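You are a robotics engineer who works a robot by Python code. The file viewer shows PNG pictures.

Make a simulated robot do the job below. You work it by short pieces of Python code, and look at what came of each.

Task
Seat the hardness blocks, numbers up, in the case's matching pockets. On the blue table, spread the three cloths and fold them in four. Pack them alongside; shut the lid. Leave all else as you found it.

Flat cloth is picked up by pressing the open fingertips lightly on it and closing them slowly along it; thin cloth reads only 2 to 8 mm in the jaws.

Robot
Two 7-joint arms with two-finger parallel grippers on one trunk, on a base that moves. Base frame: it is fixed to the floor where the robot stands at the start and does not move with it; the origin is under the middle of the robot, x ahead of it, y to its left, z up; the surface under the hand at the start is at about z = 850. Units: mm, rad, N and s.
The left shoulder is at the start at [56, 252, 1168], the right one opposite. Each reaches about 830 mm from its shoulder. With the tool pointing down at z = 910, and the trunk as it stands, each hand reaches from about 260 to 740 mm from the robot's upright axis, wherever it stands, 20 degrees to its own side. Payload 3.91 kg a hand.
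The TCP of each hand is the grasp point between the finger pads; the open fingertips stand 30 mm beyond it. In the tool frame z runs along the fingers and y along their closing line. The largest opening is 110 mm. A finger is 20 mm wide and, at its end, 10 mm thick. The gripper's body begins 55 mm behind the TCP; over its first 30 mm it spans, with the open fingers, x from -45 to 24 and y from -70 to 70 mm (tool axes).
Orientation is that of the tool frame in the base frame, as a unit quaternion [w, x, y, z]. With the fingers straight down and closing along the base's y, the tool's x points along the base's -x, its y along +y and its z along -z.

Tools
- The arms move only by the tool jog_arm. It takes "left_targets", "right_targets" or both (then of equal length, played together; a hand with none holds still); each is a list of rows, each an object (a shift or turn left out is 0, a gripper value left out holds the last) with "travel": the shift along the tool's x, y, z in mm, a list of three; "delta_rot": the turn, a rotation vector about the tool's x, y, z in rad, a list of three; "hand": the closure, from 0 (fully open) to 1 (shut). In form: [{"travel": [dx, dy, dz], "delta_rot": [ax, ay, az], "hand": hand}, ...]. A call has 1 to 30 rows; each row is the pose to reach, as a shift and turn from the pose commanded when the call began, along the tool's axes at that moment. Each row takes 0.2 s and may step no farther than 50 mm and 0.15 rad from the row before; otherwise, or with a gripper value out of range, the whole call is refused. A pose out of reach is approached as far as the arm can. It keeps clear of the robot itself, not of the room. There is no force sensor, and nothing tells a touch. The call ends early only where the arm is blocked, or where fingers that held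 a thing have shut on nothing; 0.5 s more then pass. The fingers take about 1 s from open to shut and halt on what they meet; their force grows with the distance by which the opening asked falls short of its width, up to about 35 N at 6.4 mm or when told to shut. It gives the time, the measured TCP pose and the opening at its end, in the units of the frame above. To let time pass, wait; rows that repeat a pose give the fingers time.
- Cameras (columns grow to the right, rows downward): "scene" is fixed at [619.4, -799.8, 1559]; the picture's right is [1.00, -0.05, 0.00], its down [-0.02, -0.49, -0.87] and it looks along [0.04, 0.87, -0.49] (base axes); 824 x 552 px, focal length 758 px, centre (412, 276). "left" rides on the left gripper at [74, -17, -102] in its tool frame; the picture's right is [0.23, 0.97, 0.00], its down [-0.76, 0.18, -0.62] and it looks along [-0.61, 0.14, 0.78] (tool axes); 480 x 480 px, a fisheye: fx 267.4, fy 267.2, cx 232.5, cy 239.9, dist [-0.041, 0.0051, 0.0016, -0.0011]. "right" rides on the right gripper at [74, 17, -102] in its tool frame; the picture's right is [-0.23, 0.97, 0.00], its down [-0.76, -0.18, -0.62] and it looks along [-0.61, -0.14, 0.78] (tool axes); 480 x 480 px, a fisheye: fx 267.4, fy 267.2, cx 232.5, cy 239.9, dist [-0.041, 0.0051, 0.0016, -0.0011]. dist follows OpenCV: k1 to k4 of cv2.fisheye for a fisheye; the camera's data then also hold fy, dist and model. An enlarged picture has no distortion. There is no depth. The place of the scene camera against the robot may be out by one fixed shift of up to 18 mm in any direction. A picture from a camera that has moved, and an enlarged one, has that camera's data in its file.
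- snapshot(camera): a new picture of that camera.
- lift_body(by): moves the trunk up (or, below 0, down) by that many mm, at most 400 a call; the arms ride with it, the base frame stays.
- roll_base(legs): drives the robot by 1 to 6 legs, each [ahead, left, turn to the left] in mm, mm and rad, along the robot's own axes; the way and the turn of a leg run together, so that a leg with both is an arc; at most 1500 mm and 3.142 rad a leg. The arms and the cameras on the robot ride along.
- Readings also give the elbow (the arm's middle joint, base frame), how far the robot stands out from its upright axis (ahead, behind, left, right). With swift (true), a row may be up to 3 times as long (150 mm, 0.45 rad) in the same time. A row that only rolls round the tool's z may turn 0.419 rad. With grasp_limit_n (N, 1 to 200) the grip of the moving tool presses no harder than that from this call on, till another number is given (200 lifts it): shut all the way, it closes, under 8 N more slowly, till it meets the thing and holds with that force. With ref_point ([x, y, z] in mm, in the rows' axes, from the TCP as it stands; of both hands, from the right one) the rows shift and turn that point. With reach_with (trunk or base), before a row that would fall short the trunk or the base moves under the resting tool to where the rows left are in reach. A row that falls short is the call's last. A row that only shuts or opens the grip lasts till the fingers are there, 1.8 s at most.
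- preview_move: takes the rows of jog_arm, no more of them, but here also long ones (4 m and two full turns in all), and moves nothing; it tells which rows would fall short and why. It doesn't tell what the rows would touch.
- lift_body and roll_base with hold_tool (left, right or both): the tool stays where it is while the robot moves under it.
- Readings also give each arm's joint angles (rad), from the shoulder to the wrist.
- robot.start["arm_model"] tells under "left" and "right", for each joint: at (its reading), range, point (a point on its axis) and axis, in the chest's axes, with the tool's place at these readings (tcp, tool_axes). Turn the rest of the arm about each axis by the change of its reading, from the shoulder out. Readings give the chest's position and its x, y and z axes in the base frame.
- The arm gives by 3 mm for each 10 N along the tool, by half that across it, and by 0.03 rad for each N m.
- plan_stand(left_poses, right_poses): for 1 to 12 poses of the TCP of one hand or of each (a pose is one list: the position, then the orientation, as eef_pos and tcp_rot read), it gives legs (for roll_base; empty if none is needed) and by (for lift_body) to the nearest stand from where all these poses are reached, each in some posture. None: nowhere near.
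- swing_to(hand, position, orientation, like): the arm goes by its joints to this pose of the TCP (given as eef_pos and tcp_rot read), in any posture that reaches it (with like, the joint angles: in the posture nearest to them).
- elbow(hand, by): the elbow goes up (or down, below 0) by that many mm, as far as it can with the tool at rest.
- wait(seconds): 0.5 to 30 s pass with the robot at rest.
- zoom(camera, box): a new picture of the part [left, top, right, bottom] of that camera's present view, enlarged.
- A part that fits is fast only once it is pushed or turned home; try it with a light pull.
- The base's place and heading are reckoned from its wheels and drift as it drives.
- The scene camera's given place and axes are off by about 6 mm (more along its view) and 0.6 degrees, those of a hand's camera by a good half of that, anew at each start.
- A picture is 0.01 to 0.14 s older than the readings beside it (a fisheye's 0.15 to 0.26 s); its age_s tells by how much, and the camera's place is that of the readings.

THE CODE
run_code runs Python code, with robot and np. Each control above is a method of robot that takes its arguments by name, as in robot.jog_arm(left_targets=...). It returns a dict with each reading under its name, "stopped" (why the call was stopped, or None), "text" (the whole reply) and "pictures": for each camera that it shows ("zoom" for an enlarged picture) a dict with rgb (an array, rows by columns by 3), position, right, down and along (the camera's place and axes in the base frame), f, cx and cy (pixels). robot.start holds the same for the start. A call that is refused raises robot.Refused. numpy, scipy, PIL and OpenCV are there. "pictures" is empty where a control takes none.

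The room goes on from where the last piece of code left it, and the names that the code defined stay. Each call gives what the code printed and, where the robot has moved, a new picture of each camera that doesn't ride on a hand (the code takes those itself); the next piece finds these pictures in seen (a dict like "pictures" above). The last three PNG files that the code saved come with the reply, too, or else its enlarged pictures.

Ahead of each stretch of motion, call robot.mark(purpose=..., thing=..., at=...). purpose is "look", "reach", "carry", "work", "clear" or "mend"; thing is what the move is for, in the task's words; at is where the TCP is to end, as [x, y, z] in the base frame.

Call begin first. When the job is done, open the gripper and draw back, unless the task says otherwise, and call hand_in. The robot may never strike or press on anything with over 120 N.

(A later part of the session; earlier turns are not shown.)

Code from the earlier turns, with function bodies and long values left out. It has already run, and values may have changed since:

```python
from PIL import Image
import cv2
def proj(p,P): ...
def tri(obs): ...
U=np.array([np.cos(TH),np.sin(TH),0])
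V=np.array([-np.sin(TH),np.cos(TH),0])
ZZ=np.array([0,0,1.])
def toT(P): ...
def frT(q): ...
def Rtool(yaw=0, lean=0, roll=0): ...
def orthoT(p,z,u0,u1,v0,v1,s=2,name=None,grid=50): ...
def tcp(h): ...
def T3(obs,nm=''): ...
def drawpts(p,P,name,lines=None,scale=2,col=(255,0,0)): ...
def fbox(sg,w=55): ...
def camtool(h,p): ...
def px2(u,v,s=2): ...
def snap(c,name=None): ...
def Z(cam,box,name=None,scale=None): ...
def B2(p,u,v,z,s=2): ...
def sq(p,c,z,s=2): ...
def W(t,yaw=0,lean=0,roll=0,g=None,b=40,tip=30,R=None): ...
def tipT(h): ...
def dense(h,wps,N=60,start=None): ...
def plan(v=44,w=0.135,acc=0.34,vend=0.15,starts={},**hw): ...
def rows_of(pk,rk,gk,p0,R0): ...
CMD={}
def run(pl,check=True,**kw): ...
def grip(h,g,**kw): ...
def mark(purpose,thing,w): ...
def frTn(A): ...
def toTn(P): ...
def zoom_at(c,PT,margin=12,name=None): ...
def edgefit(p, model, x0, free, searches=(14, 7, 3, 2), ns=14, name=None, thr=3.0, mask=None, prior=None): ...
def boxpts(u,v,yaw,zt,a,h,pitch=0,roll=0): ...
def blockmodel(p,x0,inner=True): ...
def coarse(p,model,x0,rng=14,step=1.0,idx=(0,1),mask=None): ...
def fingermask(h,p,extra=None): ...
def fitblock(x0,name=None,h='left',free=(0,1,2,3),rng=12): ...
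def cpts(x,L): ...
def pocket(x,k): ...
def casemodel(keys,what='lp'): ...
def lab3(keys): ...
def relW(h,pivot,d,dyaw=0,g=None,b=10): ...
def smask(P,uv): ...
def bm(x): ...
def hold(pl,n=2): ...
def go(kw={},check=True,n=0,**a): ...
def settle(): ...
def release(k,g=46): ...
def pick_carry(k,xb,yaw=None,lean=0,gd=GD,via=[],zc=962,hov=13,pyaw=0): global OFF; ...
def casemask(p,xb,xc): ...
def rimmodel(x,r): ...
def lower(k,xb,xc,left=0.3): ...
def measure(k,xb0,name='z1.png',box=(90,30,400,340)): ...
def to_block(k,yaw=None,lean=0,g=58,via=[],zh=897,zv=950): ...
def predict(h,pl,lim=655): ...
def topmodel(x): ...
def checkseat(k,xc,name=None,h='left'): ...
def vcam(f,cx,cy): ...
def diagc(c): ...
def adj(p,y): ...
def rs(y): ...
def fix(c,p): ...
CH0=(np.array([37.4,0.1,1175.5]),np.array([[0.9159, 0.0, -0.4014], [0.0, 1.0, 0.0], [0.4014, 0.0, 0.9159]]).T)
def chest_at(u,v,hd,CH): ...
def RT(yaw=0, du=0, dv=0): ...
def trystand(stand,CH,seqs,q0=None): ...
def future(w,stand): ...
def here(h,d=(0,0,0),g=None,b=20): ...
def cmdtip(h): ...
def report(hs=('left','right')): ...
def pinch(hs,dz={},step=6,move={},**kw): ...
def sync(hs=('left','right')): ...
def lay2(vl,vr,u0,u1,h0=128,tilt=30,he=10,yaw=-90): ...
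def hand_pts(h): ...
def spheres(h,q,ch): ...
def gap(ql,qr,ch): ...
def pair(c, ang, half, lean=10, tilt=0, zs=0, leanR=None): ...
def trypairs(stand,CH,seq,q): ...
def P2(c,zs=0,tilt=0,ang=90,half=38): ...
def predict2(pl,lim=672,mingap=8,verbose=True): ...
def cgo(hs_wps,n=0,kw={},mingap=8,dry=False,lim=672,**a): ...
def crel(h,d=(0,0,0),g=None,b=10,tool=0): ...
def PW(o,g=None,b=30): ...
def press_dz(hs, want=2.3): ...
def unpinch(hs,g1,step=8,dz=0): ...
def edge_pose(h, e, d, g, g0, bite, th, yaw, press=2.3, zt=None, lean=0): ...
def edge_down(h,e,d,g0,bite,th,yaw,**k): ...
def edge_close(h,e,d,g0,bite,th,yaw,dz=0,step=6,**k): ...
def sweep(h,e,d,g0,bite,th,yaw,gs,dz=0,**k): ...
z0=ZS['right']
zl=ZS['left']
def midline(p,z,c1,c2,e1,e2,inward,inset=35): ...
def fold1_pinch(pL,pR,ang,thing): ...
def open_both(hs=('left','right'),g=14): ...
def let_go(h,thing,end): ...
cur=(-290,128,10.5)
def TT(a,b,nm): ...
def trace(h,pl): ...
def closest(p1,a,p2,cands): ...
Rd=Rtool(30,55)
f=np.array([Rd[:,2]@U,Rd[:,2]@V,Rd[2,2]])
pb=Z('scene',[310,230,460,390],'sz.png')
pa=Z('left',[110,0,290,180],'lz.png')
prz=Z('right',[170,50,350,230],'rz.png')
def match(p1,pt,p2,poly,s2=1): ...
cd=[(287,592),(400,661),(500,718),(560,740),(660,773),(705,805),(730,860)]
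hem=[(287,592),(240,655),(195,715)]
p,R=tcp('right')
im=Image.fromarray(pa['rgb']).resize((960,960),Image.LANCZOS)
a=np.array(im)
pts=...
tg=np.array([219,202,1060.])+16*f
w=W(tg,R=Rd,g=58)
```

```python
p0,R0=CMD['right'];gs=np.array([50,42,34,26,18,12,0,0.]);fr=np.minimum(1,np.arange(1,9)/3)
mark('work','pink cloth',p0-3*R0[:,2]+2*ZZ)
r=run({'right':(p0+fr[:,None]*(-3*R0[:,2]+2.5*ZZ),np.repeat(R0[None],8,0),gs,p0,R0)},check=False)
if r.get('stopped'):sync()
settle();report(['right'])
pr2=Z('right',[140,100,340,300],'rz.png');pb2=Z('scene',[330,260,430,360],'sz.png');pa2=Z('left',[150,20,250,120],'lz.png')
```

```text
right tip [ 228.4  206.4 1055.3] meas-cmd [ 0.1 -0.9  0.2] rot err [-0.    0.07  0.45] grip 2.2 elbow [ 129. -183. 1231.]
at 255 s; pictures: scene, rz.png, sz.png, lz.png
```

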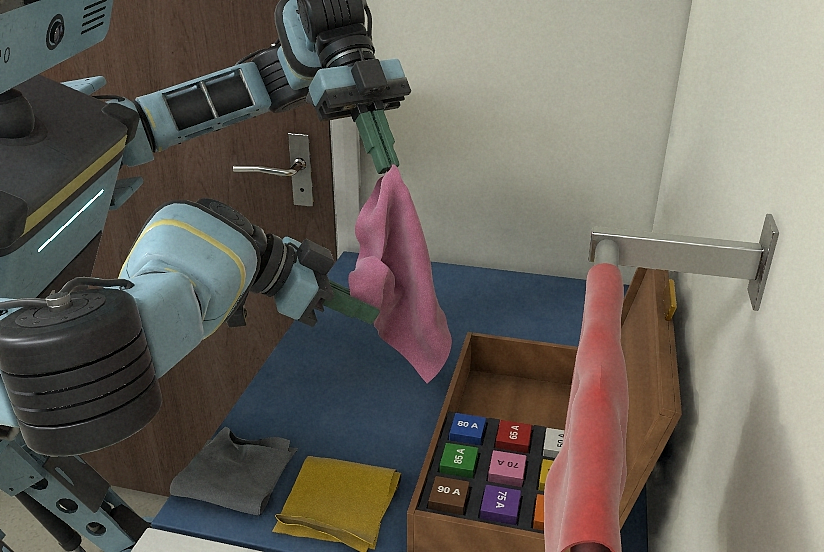

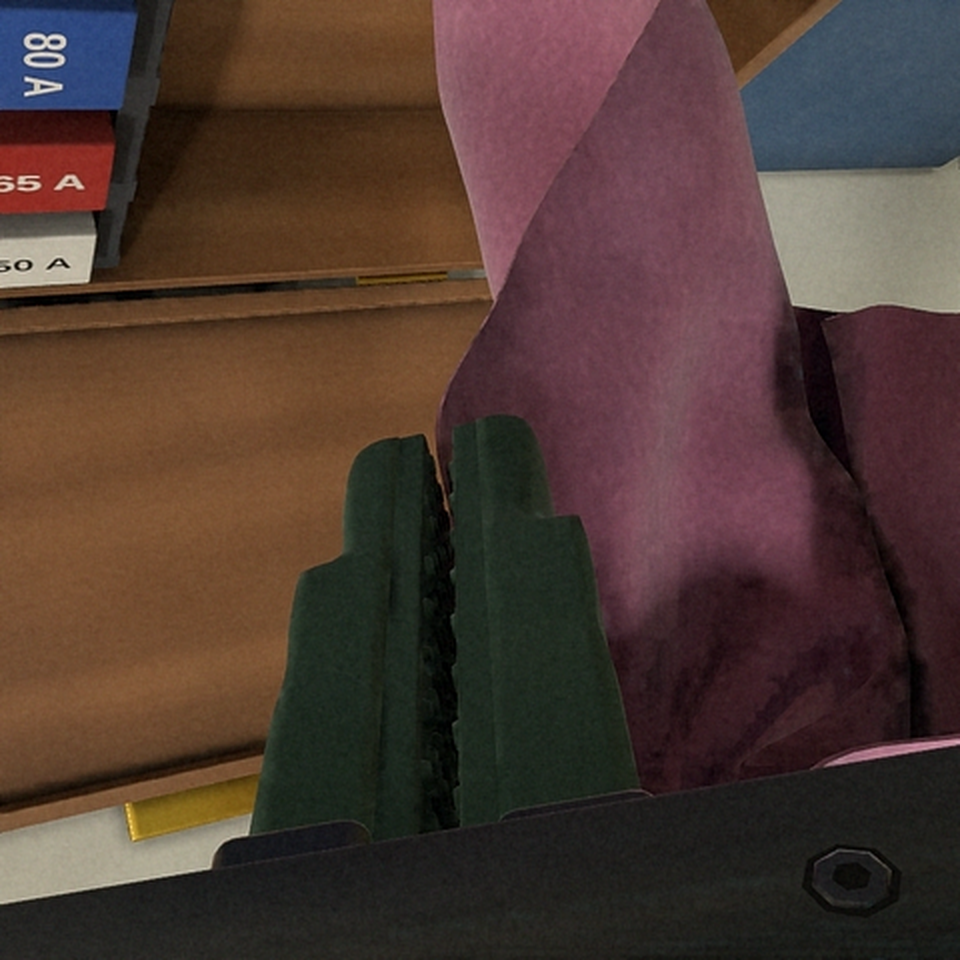

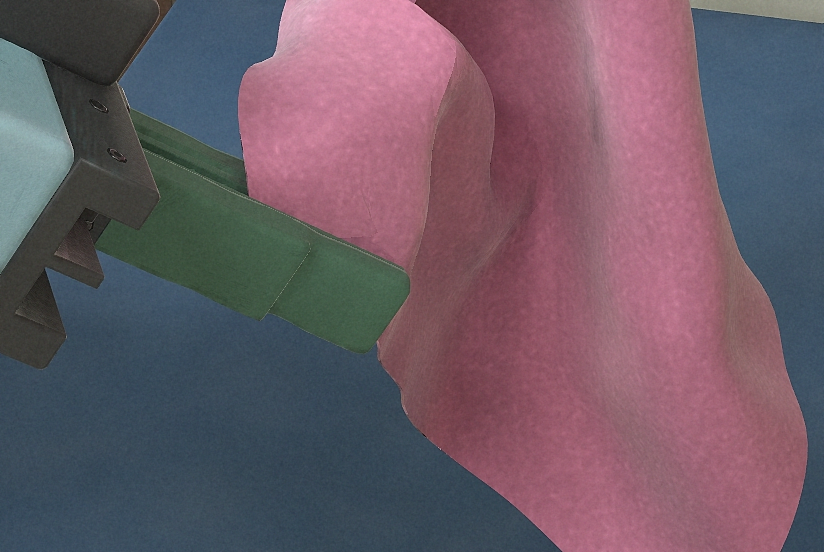

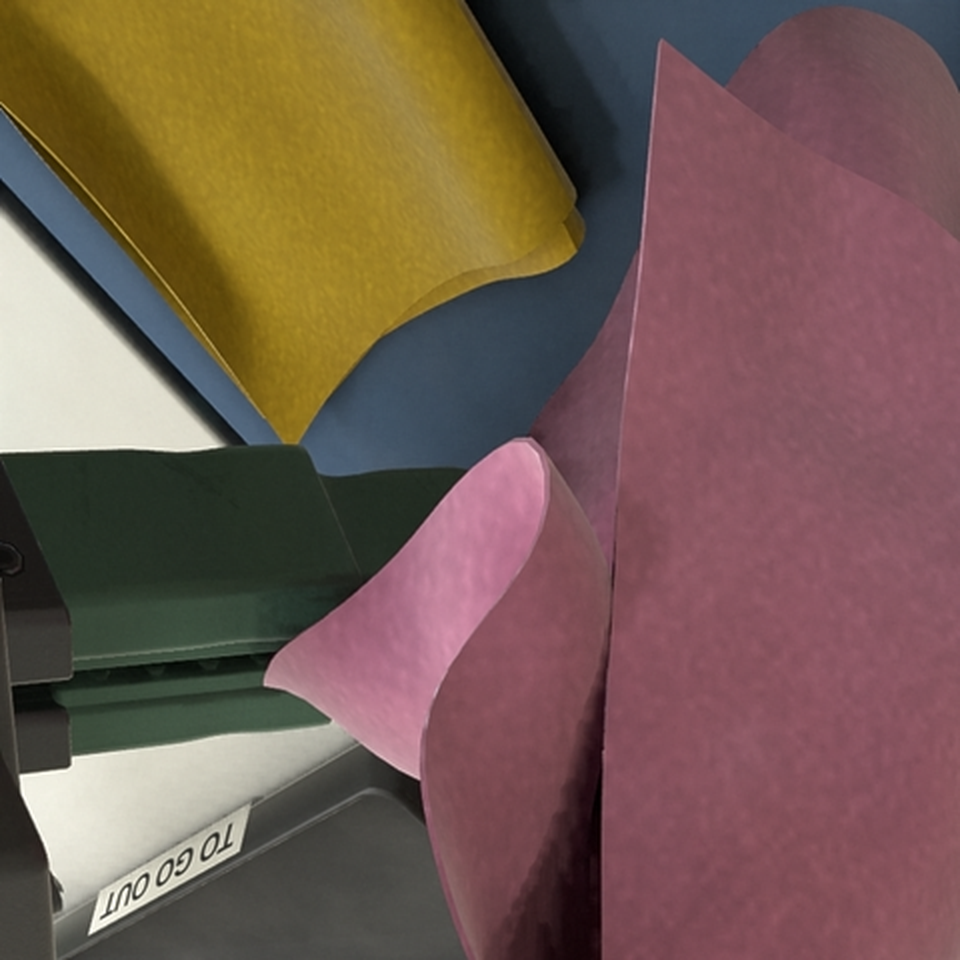

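```python
def WD(D,R,back=35,**k):
    # pose whose point `back` mm behind the tip lies at D
    return W(D,R=R,tip=30-back,**k)
for yaw in (45,60,75):
    print('yaw',yaw)
    seq=[]
    for D,R in [([225,203,1125],RT(yaw,25,5)),([130,203,975],RT(yaw,35,5)),([25,203,885],RT(yaw,45,5))]:
        w=WD(D,R);seq.append((toT(w['p']+30*R[:,2]).round(),R))
    trystand(cur,CH0,dict(right=seq))
trystand(cur,CH0,dict(left=[([235,435,1125],Rtool(-45,35)),([140,435,970],Rtool(-45,35)),([35,435,866],Rtool(-45,35))]))
trystand(cur,CH0,dict(left=[([235,435,1125],Rtool(-45,20)),([140,435,970],Rtool(-45,20)),([35,435,866],Rtool(-45,20))]))
```

```text
yaw 45
stand (-290, 128, 10.5) z 1176.0
   right [ 240.  206. 1093.] err 0.0 [ 2.4   0.29 -1.7   1.71 -1.61  1.43 -2.32] elbow [ 118. -120. 1297.]  
   right [150. 206. 946.] err 0.0 [ 2.25  0.16 -1.93  2.11 -2.08  1.44 -1.69] elbow [ 134.  -75. 1245.]  
   right [ 50. 206. 860.] err 0.0 [ 2.04 -0.18 -2.14  2.2  -2.33  1.75 -1.22] elbow [ 113.   33. 1168.]  
yaw 60
stand (-290, 128, 10.5) z 1176.0
   right [ 240.  206. 1093.] err 0.0 [ 2.43  0.28 -1.74  1.71 -1.59  1.4  -2.58] elbow [ 115. -119. 1306.]  
   right [150. 206. 946.] err 0.0 [ 2.29  0.14 -1.96  2.11 -2.06  1.4  -1.94] elbow [ 131.  -71. 1256.]  
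   right [ 50. 206. 860.] err 0.0 [ 2.07 -0.21 -2.16  2.2  -2.3   1.71 -1.46] elbow [ 109.   40. 1179.]  
yaw 75
stand (-290, 128, 10.5) z 1176.0
   right [ 240.  206. 1093.] err 0.0 [ 2.46  0.28 -1.77  1.71 -1.56  1.37 -2.84] elbow [ 111. -118. 1313.]  
   right [150. 206. 946.] err 0.0 [ 2.32  0.13 -1.99  2.11 -2.04  1.36 -2.18] elbow [ 127.  -67. 1266.]  
   right [ 50. 206. 860.] err 0.0 [ 2.11 -0.23 -2.17  2.2  -2.28  1.68 -1.69] elbow [ 106.   46. 1189.]  
stand (-290, 128, 10.5) z 1176.0
   left [235, 435, 1125] err 0.0 [ 1.99  0.89 -1.16  1.69  1.72 -1.38 -0.14] elbow [ -99.  666. 1181.]  
   left [140, 435, 970] err 0.0 [ 1.67  1.21 -1.27  2.14  1.52 -1.03 -0.06] elbow [-197.  707. 1132.]  
   left [35, 435, 866] err 0.0 [ 1.4   1.44 -1.44  2.39  1.17 -0.72  0.03] elbow [-279.  718. 1131.]  
stand (-290, 128, 10.5) z 1176.0
   left [235, 435, 1125] err 0.0 [ 2.11  0.74 -1.26  1.54  1.71 -1.62 -0.13] elbow [ -62.  634. 1211.]  
   left [140, 435, 970] err 0.0 [ 1.83  1.05 -1.36  2.06  1.53 -1.33  0.03] elbow [-145.  690. 1145.]  
   left [35, 435, 866] err 0.0 [ 1.59  1.28 -1.5   2.37  1.22 -1.09  0.15] elbow [-225.  712. 1122.]
at 255 s; pictures: none, as the robot has not moved
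```

```python
for Rl,nm in [(RT(-45,0,0),'vert'),(RT(-30,8,12),'du8 dv12'),(RT(-20,0,20),'dv20')]:
    print(nm)
    for stand in [cur,(-350,120,10.5)]:
        trystand(stand,CH0,dict(left=[([245,425,1120],RT(-35,20,0)),([150,425,970],Rl),([45,425,866],Rl)]))
```

```text
vert
stand (-290, 128, 10.5) z 1176.0
   left [245, 425, 1120] err 0.0 [ 2.19  0.68 -1.38  1.65  1.51 -1.63  0.17] elbow [ -50.  619. 1229.]  
   left [150, 425, 970] err 0.0 [ 1.98  0.78 -1.49  1.85  1.59 -1.64  0.1 ] elbow [ -68.  643. 1168.]  
   left [45, 425, 866] err 0.0 [ 1.78  0.98 -1.62  2.22  1.35 -1.47  0.29] elbow [-127.  679. 1124.]  
stand (-350, 120, 10.5) z 1176.0
   left [245, 425, 1120] err 0.0 [ 2.18  0.55 -1.4   1.35  1.47 -1.59  0.  ] elbow [ -81.  578. 1232.]  
   left [150, 425, 970] err 0.0 [ 1.98  0.66 -1.5   1.58  1.57 -1.64 -0.05] elbow [ -98.  607. 1169.]  
   left [45, 425, 866] err 0.0 [ 1.8   0.88 -1.6   2.    1.39 -1.47  0.16] elbow [-158.  654. 1123.]  
du8 dv12
stand (-290, 128, 10.5) z 1176.0
   left [245, 425, 1120] err 0.0 [ 2.19  0.68 -1.38  1.65  1.51 -1.63  0.17] elbow [ -50.  619. 1229.]  
   left [150, 425, 970] err 0.0 [ 2.02  0.74 -1.57  1.98  1.38 -1.7   0.52] elbow [ -56.  633. 1178.]  
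   left [45, 425, 866] err 0.0 [ 1.82  0.89 -1.72  2.33  1.11 -1.61  0.77] elbow [ -99.  663. 1126.]  
stand (-350, 120, 10.5) z 1176.0
   left [245, 425, 1120] err 0.0 [ 2.18  0.55 -1.4   1.35  1.47 -1.59  0.  ] elbow [ -81.  578. 1232.]  
   left [150, 425, 970] err 0.0 [ 2.02  0.64 -1.58  1.73  1.36 -1.66  0.37] elbow [ -94.  602. 1178.]  
   left [45, 425, 866] err 0.0 [ 1.85  0.82 -1.7   2.12  1.16 -1.56  0.63] elbow [-140.  642. 1129.]  
dv20
stand (-290, 128, 10.5) z 1176.0
   left [245, 425, 1120] err 0.0 [ 2.19  0.68 -1.38  1.65  1.51 -1.63  0.17] elbow [ -50.  619. 1229.]  
   left [150, 425, 970] err 0.0 [ 2.05  0.61 -1.62  1.85  1.44 -1.85  0.69] elbow [ -27.  603. 1184.]  
   left [45, 425, 866] err 0.0 [ 1.86  0.74 -1.76  2.21  1.24 -1.75  0.96] elbow [ -61.  634. 1129.]  
stand (-350, 120, 10.5) z 1176.0
   left [245, 425, 1120] err 0.0 [ 2.18  0.55 -1.4   1.35  1.47 -1.59  0.  ] elbow [ -81.  578. 1232.]  
   left [150, 425, 970] err 0.0 [ 2.04  0.51 -1.63  1.59  1.4  -1.81  0.51] elbow [ -67.  569. 1184.]  
   left [45, 425, 866] err 0.0 [ 1.87  0.69 -1.74  1.99  1.25 -1.71  0.8 ] elbow [-106.  613. 1132.]
at 255 s; pictures: none, as the robot has not moved
```

```python
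wl=W([240,422,1118],R=RT(-40,22,0));wr=WD([232,196,1125],RT(55,28,5))
pl=cgo(dict(left=[W([232,345,1190],R=RT(-42,26,-15),b=40),wl],right=[WD([215,192,1105],RT(42,38,17),b=20),wr]),v=30,dry=True)
dd=[np.linalg.norm(pl['left'][0][i]+27*pl['left'][1][i][:,2]-(pl['right'][0][i]-5*pl['right'][1][i][:,2])).round() for i in range(len(pl['left'][0]))];print(dd)
mark('work','pink cloth',wl)
r=run(pl)
if r.get('stopped'):sync()
settle();report()
ps=Z('scene',[280,140,560,420],'sz.png');pl3=snap('left','l.png');pr=snap('right','r.png')
```

```text
rows 9 min gap 109 left elbow v max 625.0 bad set() q [ 2.19  0.7  -1.38  1.7   1.48 -1.61  0.12] [ 2.44  0.31 -1.75  1.74 -1.64  1.4  -2.48]
[np.float64(176.0), np.float64(173.0), np.float64(173.0), np.float64(177.0), np.float64(188.0), np.float64(200.0), np.float64(212.0), np.float64(221.0), np.float64(226.0)]
left tip [ 240.5  421.7 1117.4] meas-cmd [ 0.5 -0.3 -0.6] rot err [-0.01  0.13  0.22] grip 2.0 elbow [ -54.  624. 1226.]
right tip [ 248.2  198.3 1094.2] meas-cmd [-0.2 -0.6 -0. ] rot err [-0.17 -0.03  0.34] grip 2.2 elbow [ 115. -127. 1301.]
at 259 s; pictures: scene, sz.png, l.png, r.png
```

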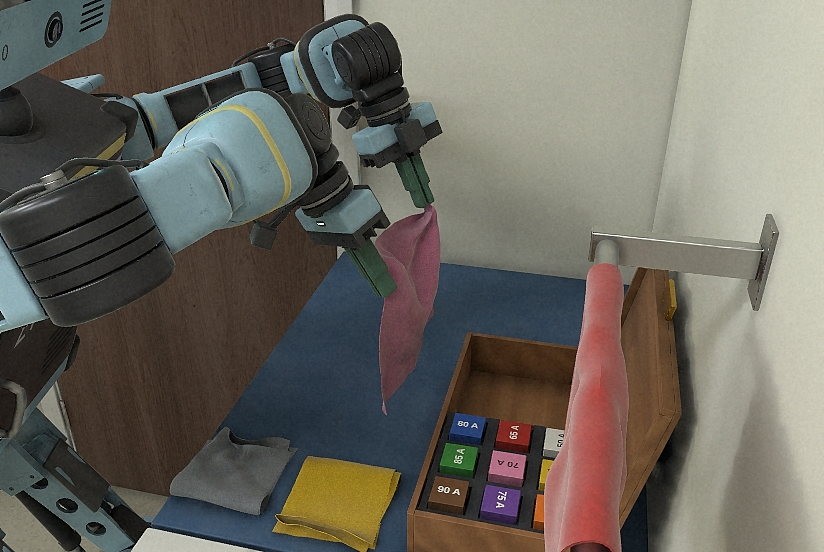

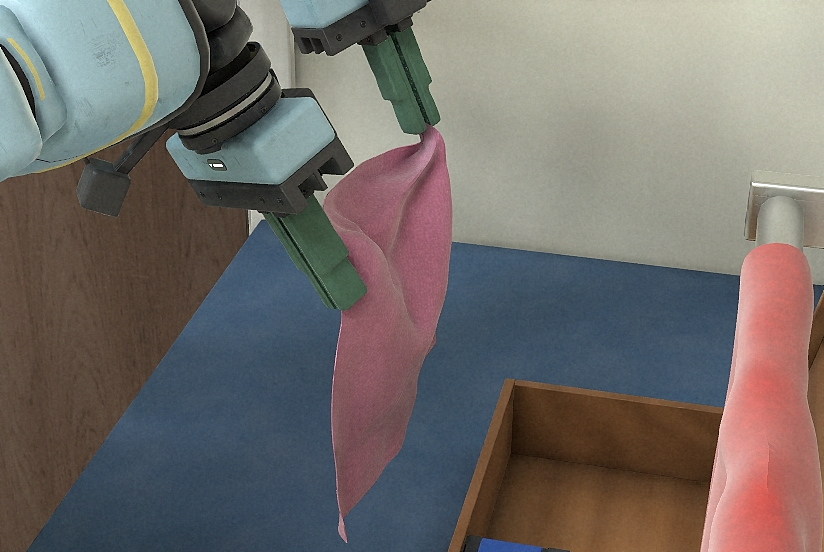

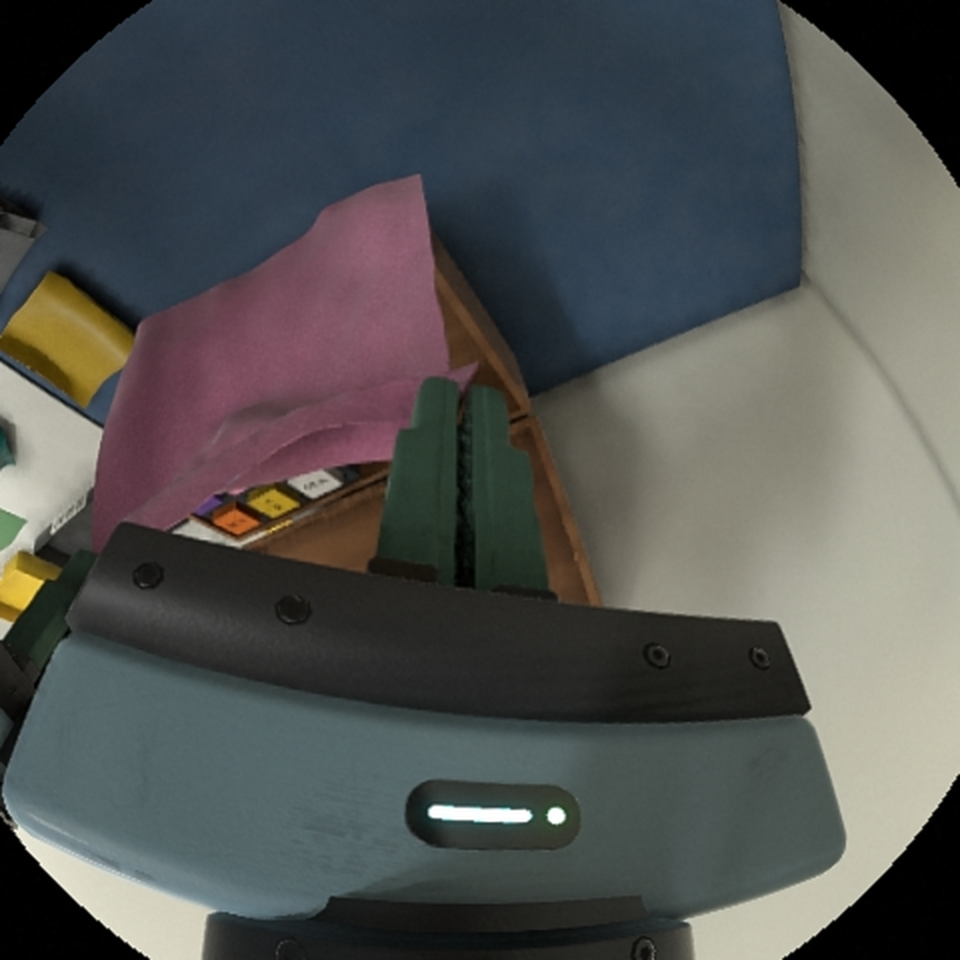

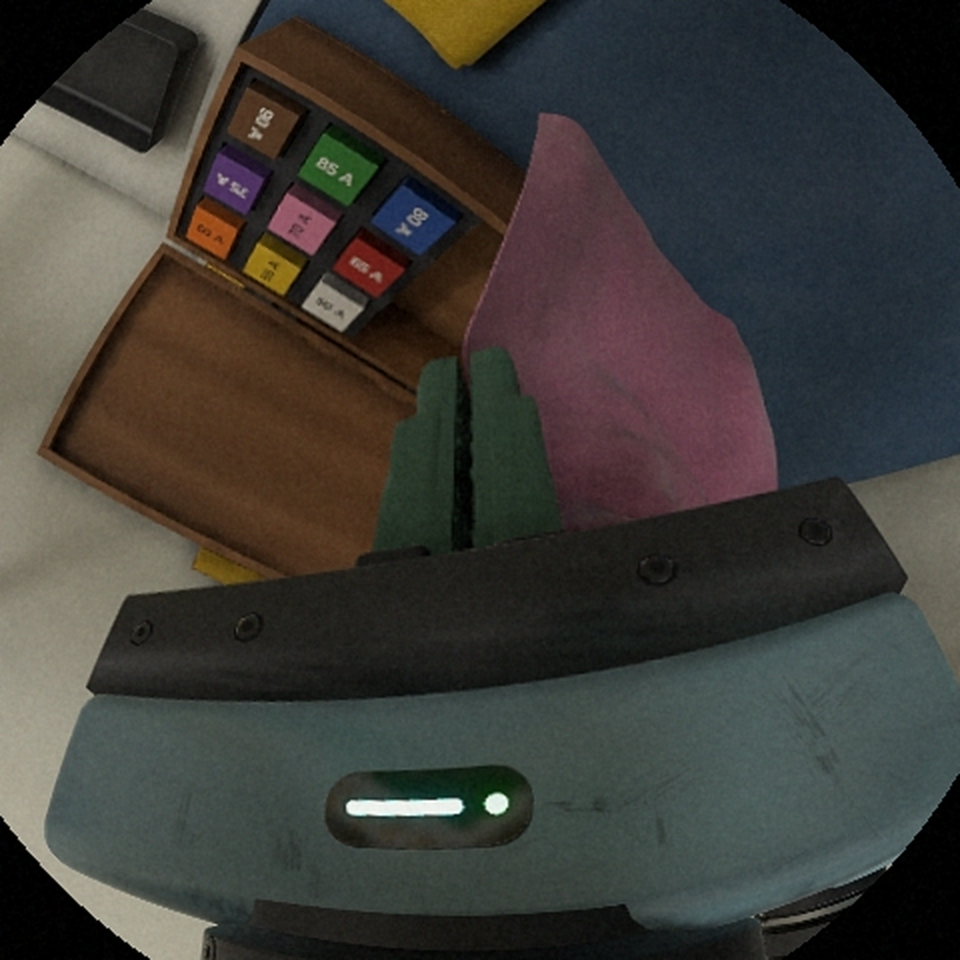

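```python
L=[W([283,428,1112],R=RT(-40,20,0),b=22),W([160,430,985],R=RT(-38,10,10),b=60),W([70,431,892],R=RT(-35,6,15),b=30),W([36,431,867],R=RT(-35,5,17))]
Rr=[WD([277,196,1119],RT(56,28,5),b=22),WD([153,197,995],RT(60,36,5),b=60),WD([63,198,908],RT(63,42,5),b=30),WD([30,198,890],RT(65,45,5))]
pl=cgo(dict(left=L,right=Rr),v=27,dry=True)
dd=[np.linalg.norm(pl['left'][0][i]+27*pl['left'][1][i][:,2]-(pl['right'][0][i]-5*pl['right'][1][i][:,2])).round() for i in range(len(pl['left'][0]))];print(dd)
print(toT(Rr[-1]['p']+30*Rr[-1]['R'][:,2]))
mark('work','pink cloth',L[-1])
r=run(pl)
if r.get('stopped'):sync()
settle();report()
ps=Z('scene',[200,280,520,520],'sz.png');pl3=snap('left','l.png');pr=snap('right','r.png')
```

```text
rows 17 min gap 98 left elbow v max 654.0 bad set() q [ 1.83  0.83 -1.74  2.31  1.15 -1.7   0.71] [ 2.06 -0.16 -2.14  2.22 -2.32  1.73 -1.57]
[np.float64(228.0), np.float64(230.0), np.float64(232.0), np.float64(232.0), np.float64(232.0), np.float64(232.0), np.float64(233.0), np.float64(233.0), np.float64(233.0), np.float64(233.0), np.float64(233.0), np.float64(233.0), np.float64(233.0), np.float64(233.0), np.float64(233.0), np.float64(233.0), np.float64(233.0)]
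[ 54.72 200.75 865.37]
left tip [ 36.  430.9 867.5] meas-cmd [-0.  -0.1  0.5] rot err [ 0.01 -0.16 -0.03] grip 2.0 elbow [ -84.  654. 1128.]
right tip [ 55.2 201.1 865.3] meas-cmd [ 0.5  0.4 -0.1] rot err [ 0.   -0.11  0.24] grip 2.2 elbow [ 115.   28. 1177.]
at 264 s; pictures: scene, sz.png, l.png, r.png
```

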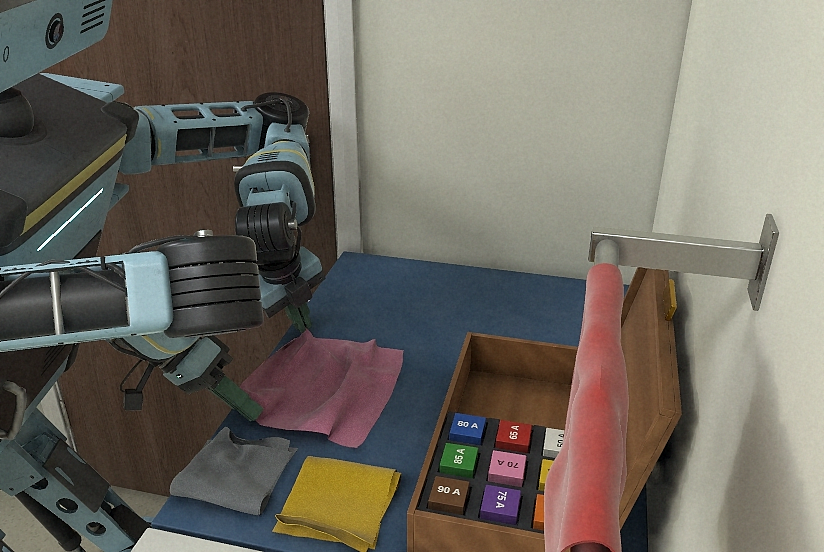

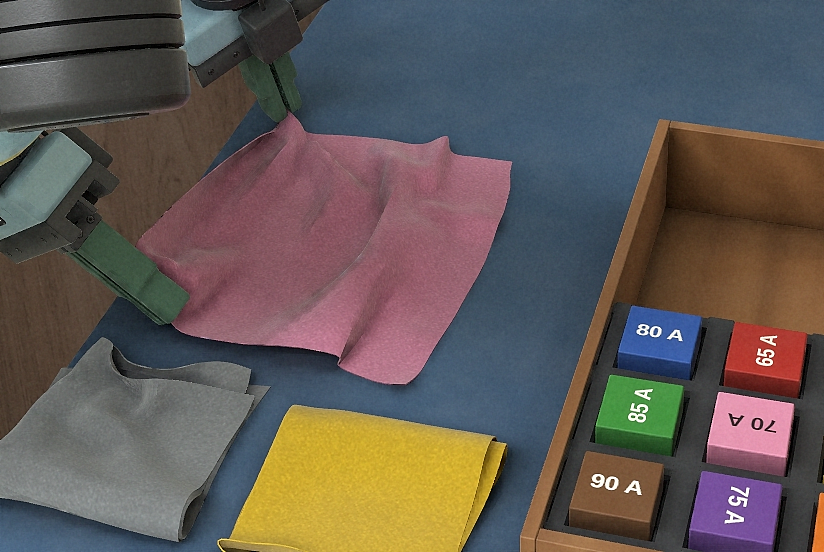

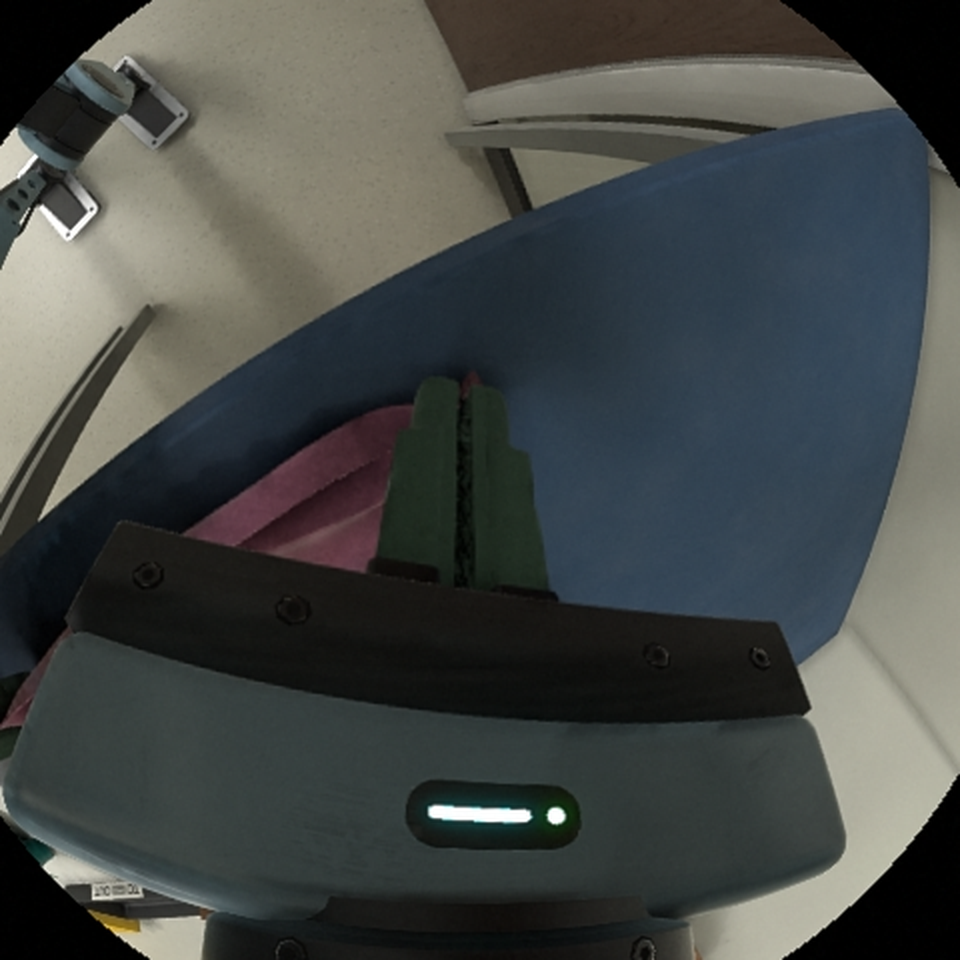

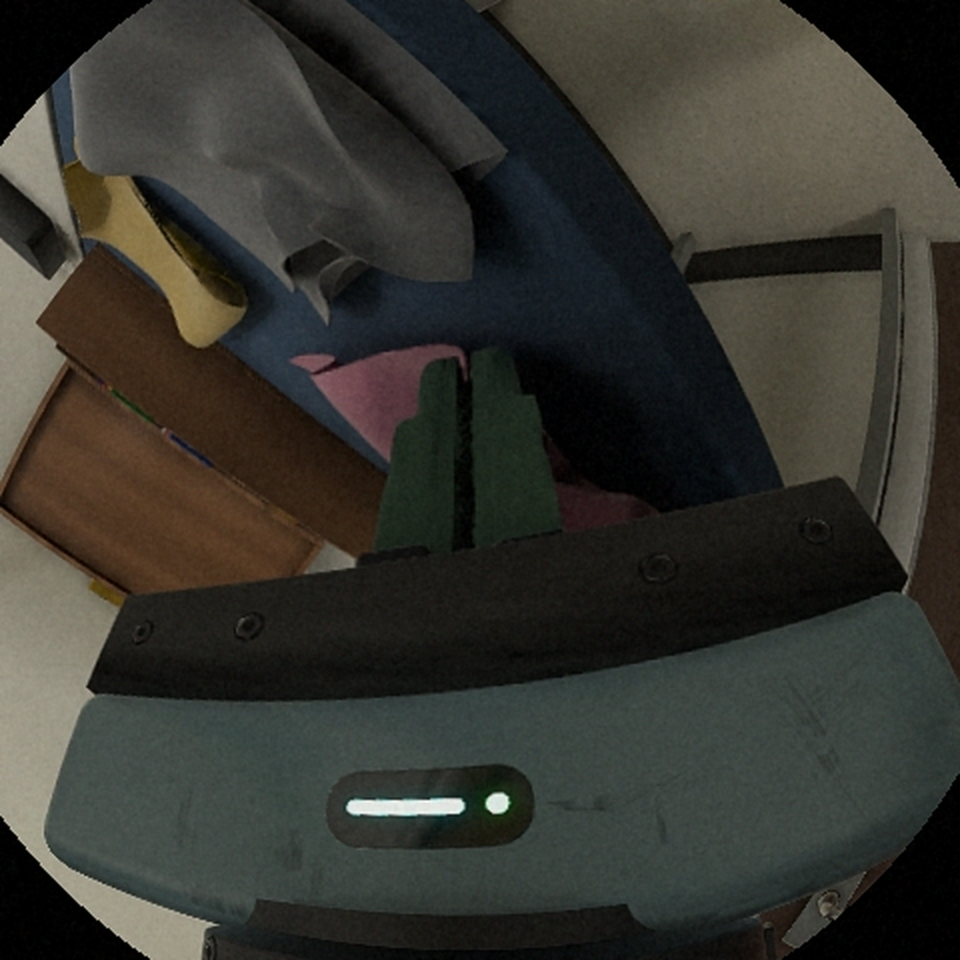

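```python
ps=Z('scene',[230,310,430,460],'sz.png')
im=orthoT(ps,853,-10,320,160,480,3,'o.png',grid=50)
```

```text
at 264 s; pictures: sz.png, o.png
```

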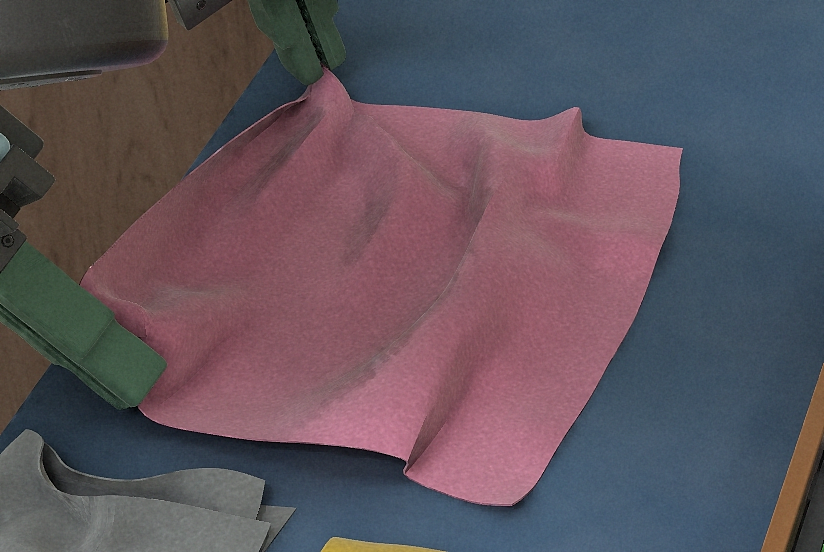

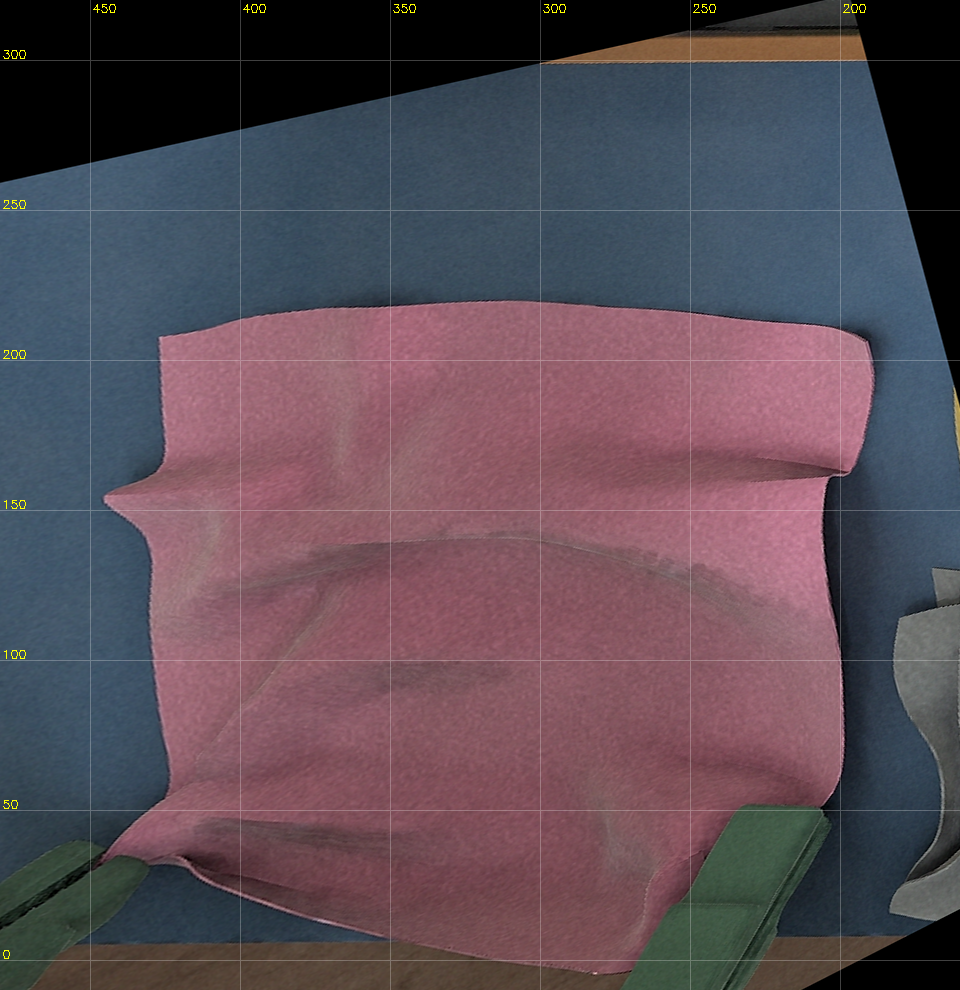

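```python
ps1=Z('scene',[320,400,400,455],'sz.png');ps2=Z('scene',[340,325,420,385],'sz2.png')
uv=proj(pr,np.array([frT([190,195,855])]))[0];print(uv)
pr3=Z('right',[uv[0]-40,uv[1]-40,uv[0]+40,uv[1]+40],'rz.png')
```

```text
[157.05 185.95]
at 264 s; pictures: sz.png, sz2.png, rz.png
```

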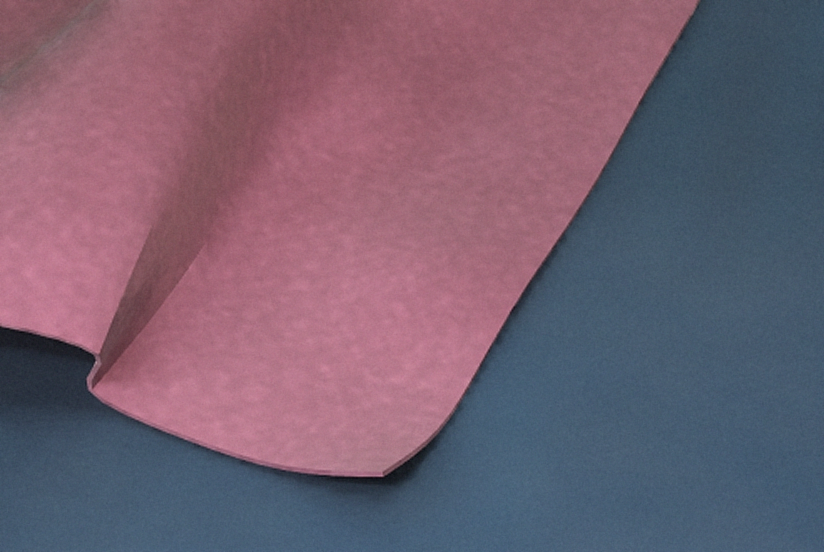

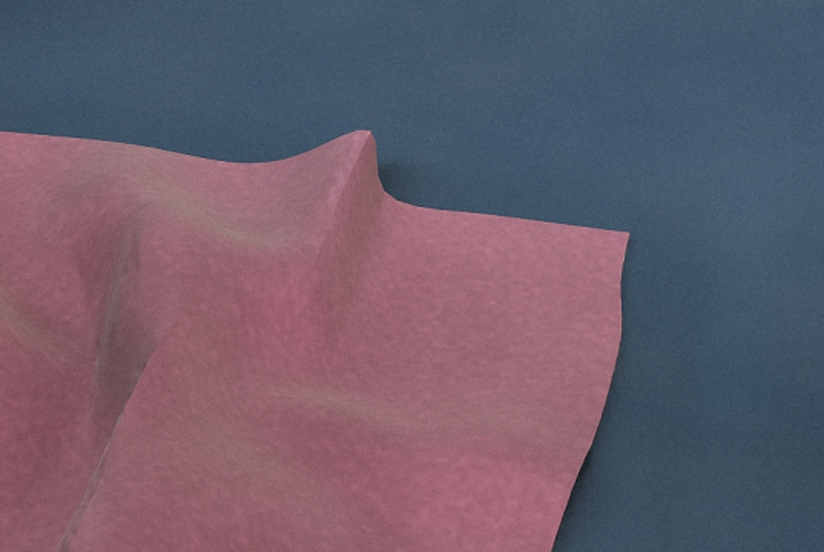

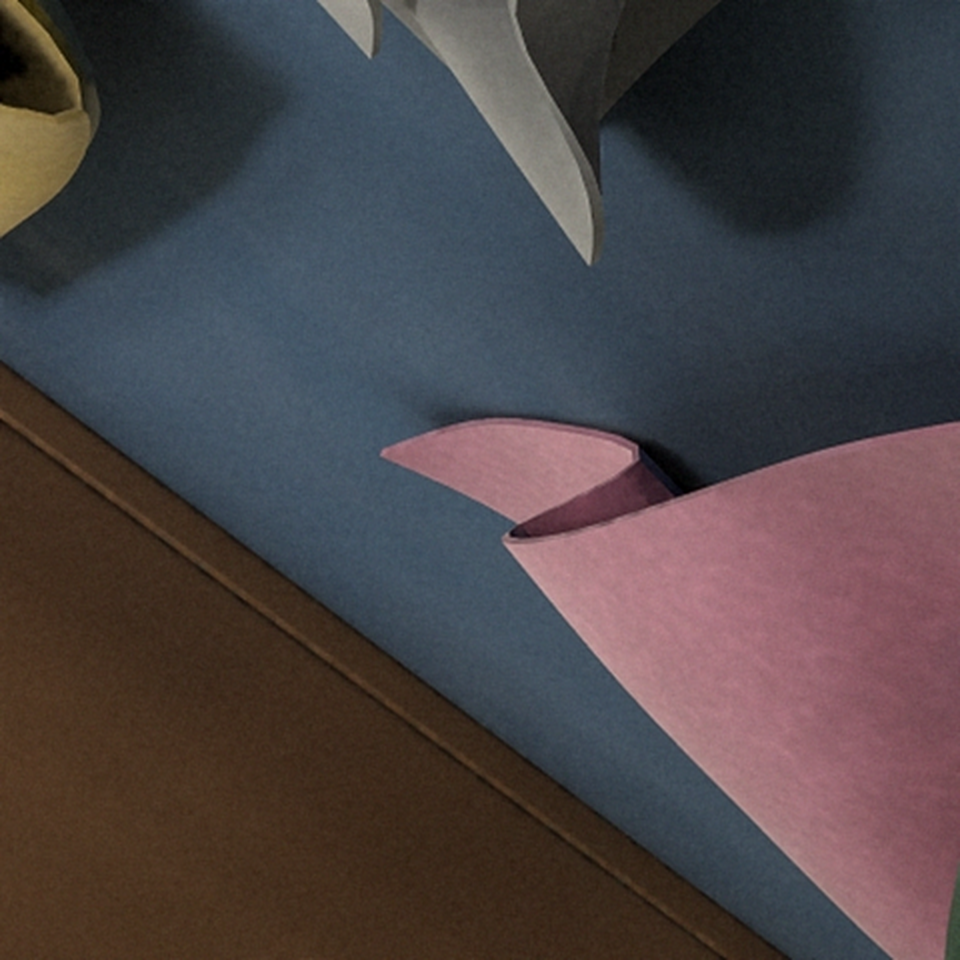

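```python
wl=W([145,400,zl+48],R=RT(-90),g=76);wr=W([145,220,z0+52],R=RT(-90),g=76)
L=[crel('left',(-3,3,30),g=16,b=12),W([50,425,935],R=RT(-50,3,12),g=30,b=30),W([95,415,935],R=RT(-70,0,6),g=55,b=30),wl]
Rr=[crel('right',(-6,0,-2),g=16,b=12,tool=-42),W([45,200,935],R=RT(30,22,3),g=30,b=30),W([95,208,935],R=RT(-30,8,0),g=55,b=30),wr]
pl=cgo(dict(left=L,right=Rr),dry=True,w=0.145);trace('right',pl)
```

```text
rows 23 min gap 41 left elbow v max 660.0 bad set() q [ 1.91  0.73 -1.61  1.87  1.49 -1.51 -0.61] [ 1.75  0.21 -1.43  1.69 -1.79  1.68  0.06]
0 [ 40. 199. 877.] [ 2.07 -0.18 -2.1   2.26 -2.28  1.78 -1.54] [ 112.   35. 1180.] 0.0
1 [ 23. 198. 895.] [ 2.08 -0.19 -2.03  2.3  -2.21  1.84 -1.51] [ 110.   39. 1183.] 0.0
2 [ 26. 197. 903.] [ 2.07 -0.12 -1.96  2.3  -2.16  1.81 -1.48] [ 119.   18. 1182.] 0.0
3 [ 31. 198. 911.] [ 2.06 -0.04 -1.88  2.29 -2.11  1.78 -1.46] [ 127.   -4. 1180.] 0.0
4 [ 36. 198. 919.] [ 2.04  0.02 -1.81  2.27 -2.05  1.74 -1.43] [ 134.  -25. 1177.] 0.0
5 [ 42. 199. 925.] [ 2.02  0.09 -1.75  2.25 -2.    1.71 -1.41] [ 138.  -45. 1173.] 0.0
6 [ 49. 201. 930.] [ 2.    0.14 -1.69  2.23 -1.96  1.68 -1.37] [ 141.  -62. 1167.] 0.0
7 [ 54. 201. 932.] [ 1.98  0.15 -1.66  2.19 -1.92  1.69 -1.28] [ 141.  -66. 1162.] 0.0
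8 [ 60. 202. 934.] [ 1.97  0.16 -1.63  2.16 -1.89  1.7  -1.19] [ 142.  -69. 1158.] 0.0
9 [ 67. 202. 935.] [ 1.95  0.17 -1.61  2.12 -1.87  1.71 -1.1 ] [ 142.  -73. 1152.] 0.0
10 [ 73. 204. 935.] [ 1.93  0.19 -1.58  2.08 -1.85  1.71 -1.01] [ 142.  -77. 1147.] 0.0
11 [ 80. 205. 934.] [ 1.91  0.2  -1.56  2.04 -1.83  1.71 -0.92] [ 142.  -81. 1142.] 0.0
12 [ 86. 206. 933.] [ 1.89  0.21 -1.54  2.01 -1.81  1.7  -0.82] [ 142.  -85. 1136.] 0.0
13 [ 93. 208. 931.] [ 1.87  0.22 -1.52  1.98 -1.8   1.7  -0.73] [ 142.  -89. 1130.] 0.0
14 [100. 209. 929.] [ 1.86  0.22 -1.5   1.94 -1.79  1.7  -0.63] [ 141.  -89. 1125.] 0.0
15 [107. 211. 926.] [ 1.84  0.22 -1.49  1.9  -1.79  1.7  -0.52] [ 140.  -89. 1121.] 0.0
16 [114. 212. 922.] [ 1.83  0.22 -1.48  1.86 -1.79  1.7  -0.41] [ 140.  -88. 1116.] 0.0
17 [121. 214. 918.] [ 1.81  0.22 -1.47  1.82 -1.79  1.7  -0.31] [ 139.  -88. 1111.] 0.0
18 [128. 215. 913.] [ 1.79  0.21 -1.46  1.78 -1.79  1.7  -0.2 ] [ 138.  -88. 1106.] 0.0
19 [134. 217. 909.] [ 1.78  0.21 -1.45  1.75 -1.79  1.69 -0.1 ] [ 137.  -87. 1101.] 0.0
20 [140. 218. 905.] [ 1.77  0.21 -1.44  1.72 -1.79  1.69 -0.02] [ 136.  -87. 1098.] 0.0
21 [143. 219. 903.] [ 1.76  0.21 -1.44  1.7  -1.79  1.69  0.03] [ 136.  -87. 1095.] 0.0
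22 [145. 220. 902.] [ 1.75  0.21 -1.43  1.69 -1.79  1.68  0.06] [ 135.  -87. 1094.] 0.0
at 264 s; pictures: none, as the robot has not moved
```

```python
mark('clear','pink cloth',L[0])
open_both()
L=[crel('left',(-3,3,30),g=16,b=12)]+L[1:];Rr=[crel('right',(-8,0,-4),g=16,b=12,tool=-42)]+Rr[1:]
mark('reach','pink cloth',wl)
r=cgo(dict(left=L,right=Rr),w=0.145,acc=0.25);settle();report()
ps=Z('scene',[210,300,430,460],'sz.png')
im=orthoT(ps,853,-10,320,160,480,3,'o.png',grid=50)
pl4=snap('left');pr4=snap('right')
a=orthoT(pl4,855,-10,320,160,480,2,None);b=orthoT(pr4,851,-10,320,160,480,2,None);Image.fromarray(np.hstack([a,b])).save('o2.png')
```

```text
rows 24 min gap 41 left elbow v max 660.0 bad set() q [ 1.91  0.73 -1.61  1.87  1.49 -1.51 -0.61] [ 1.75  0.21 -1.43  1.69 -1.79  1.69  0.06]
left tip [145.3 400.5 902.7] meas-cmd [0.3 0.5 0.2] rot err [-0.    0.   -0.17] grip 77.0 elbow [ -57.  633. 1143.]
right tip [144.9 220.4 901.6] meas-cmd [-0.1  0.4 -0.2] rot err [-0.07  0.09 -0.01] grip 77.2 elbow [ 141.  -89. 1128.]
at 270 s; pictures: scene, sz.png, o.png, o2.png
```

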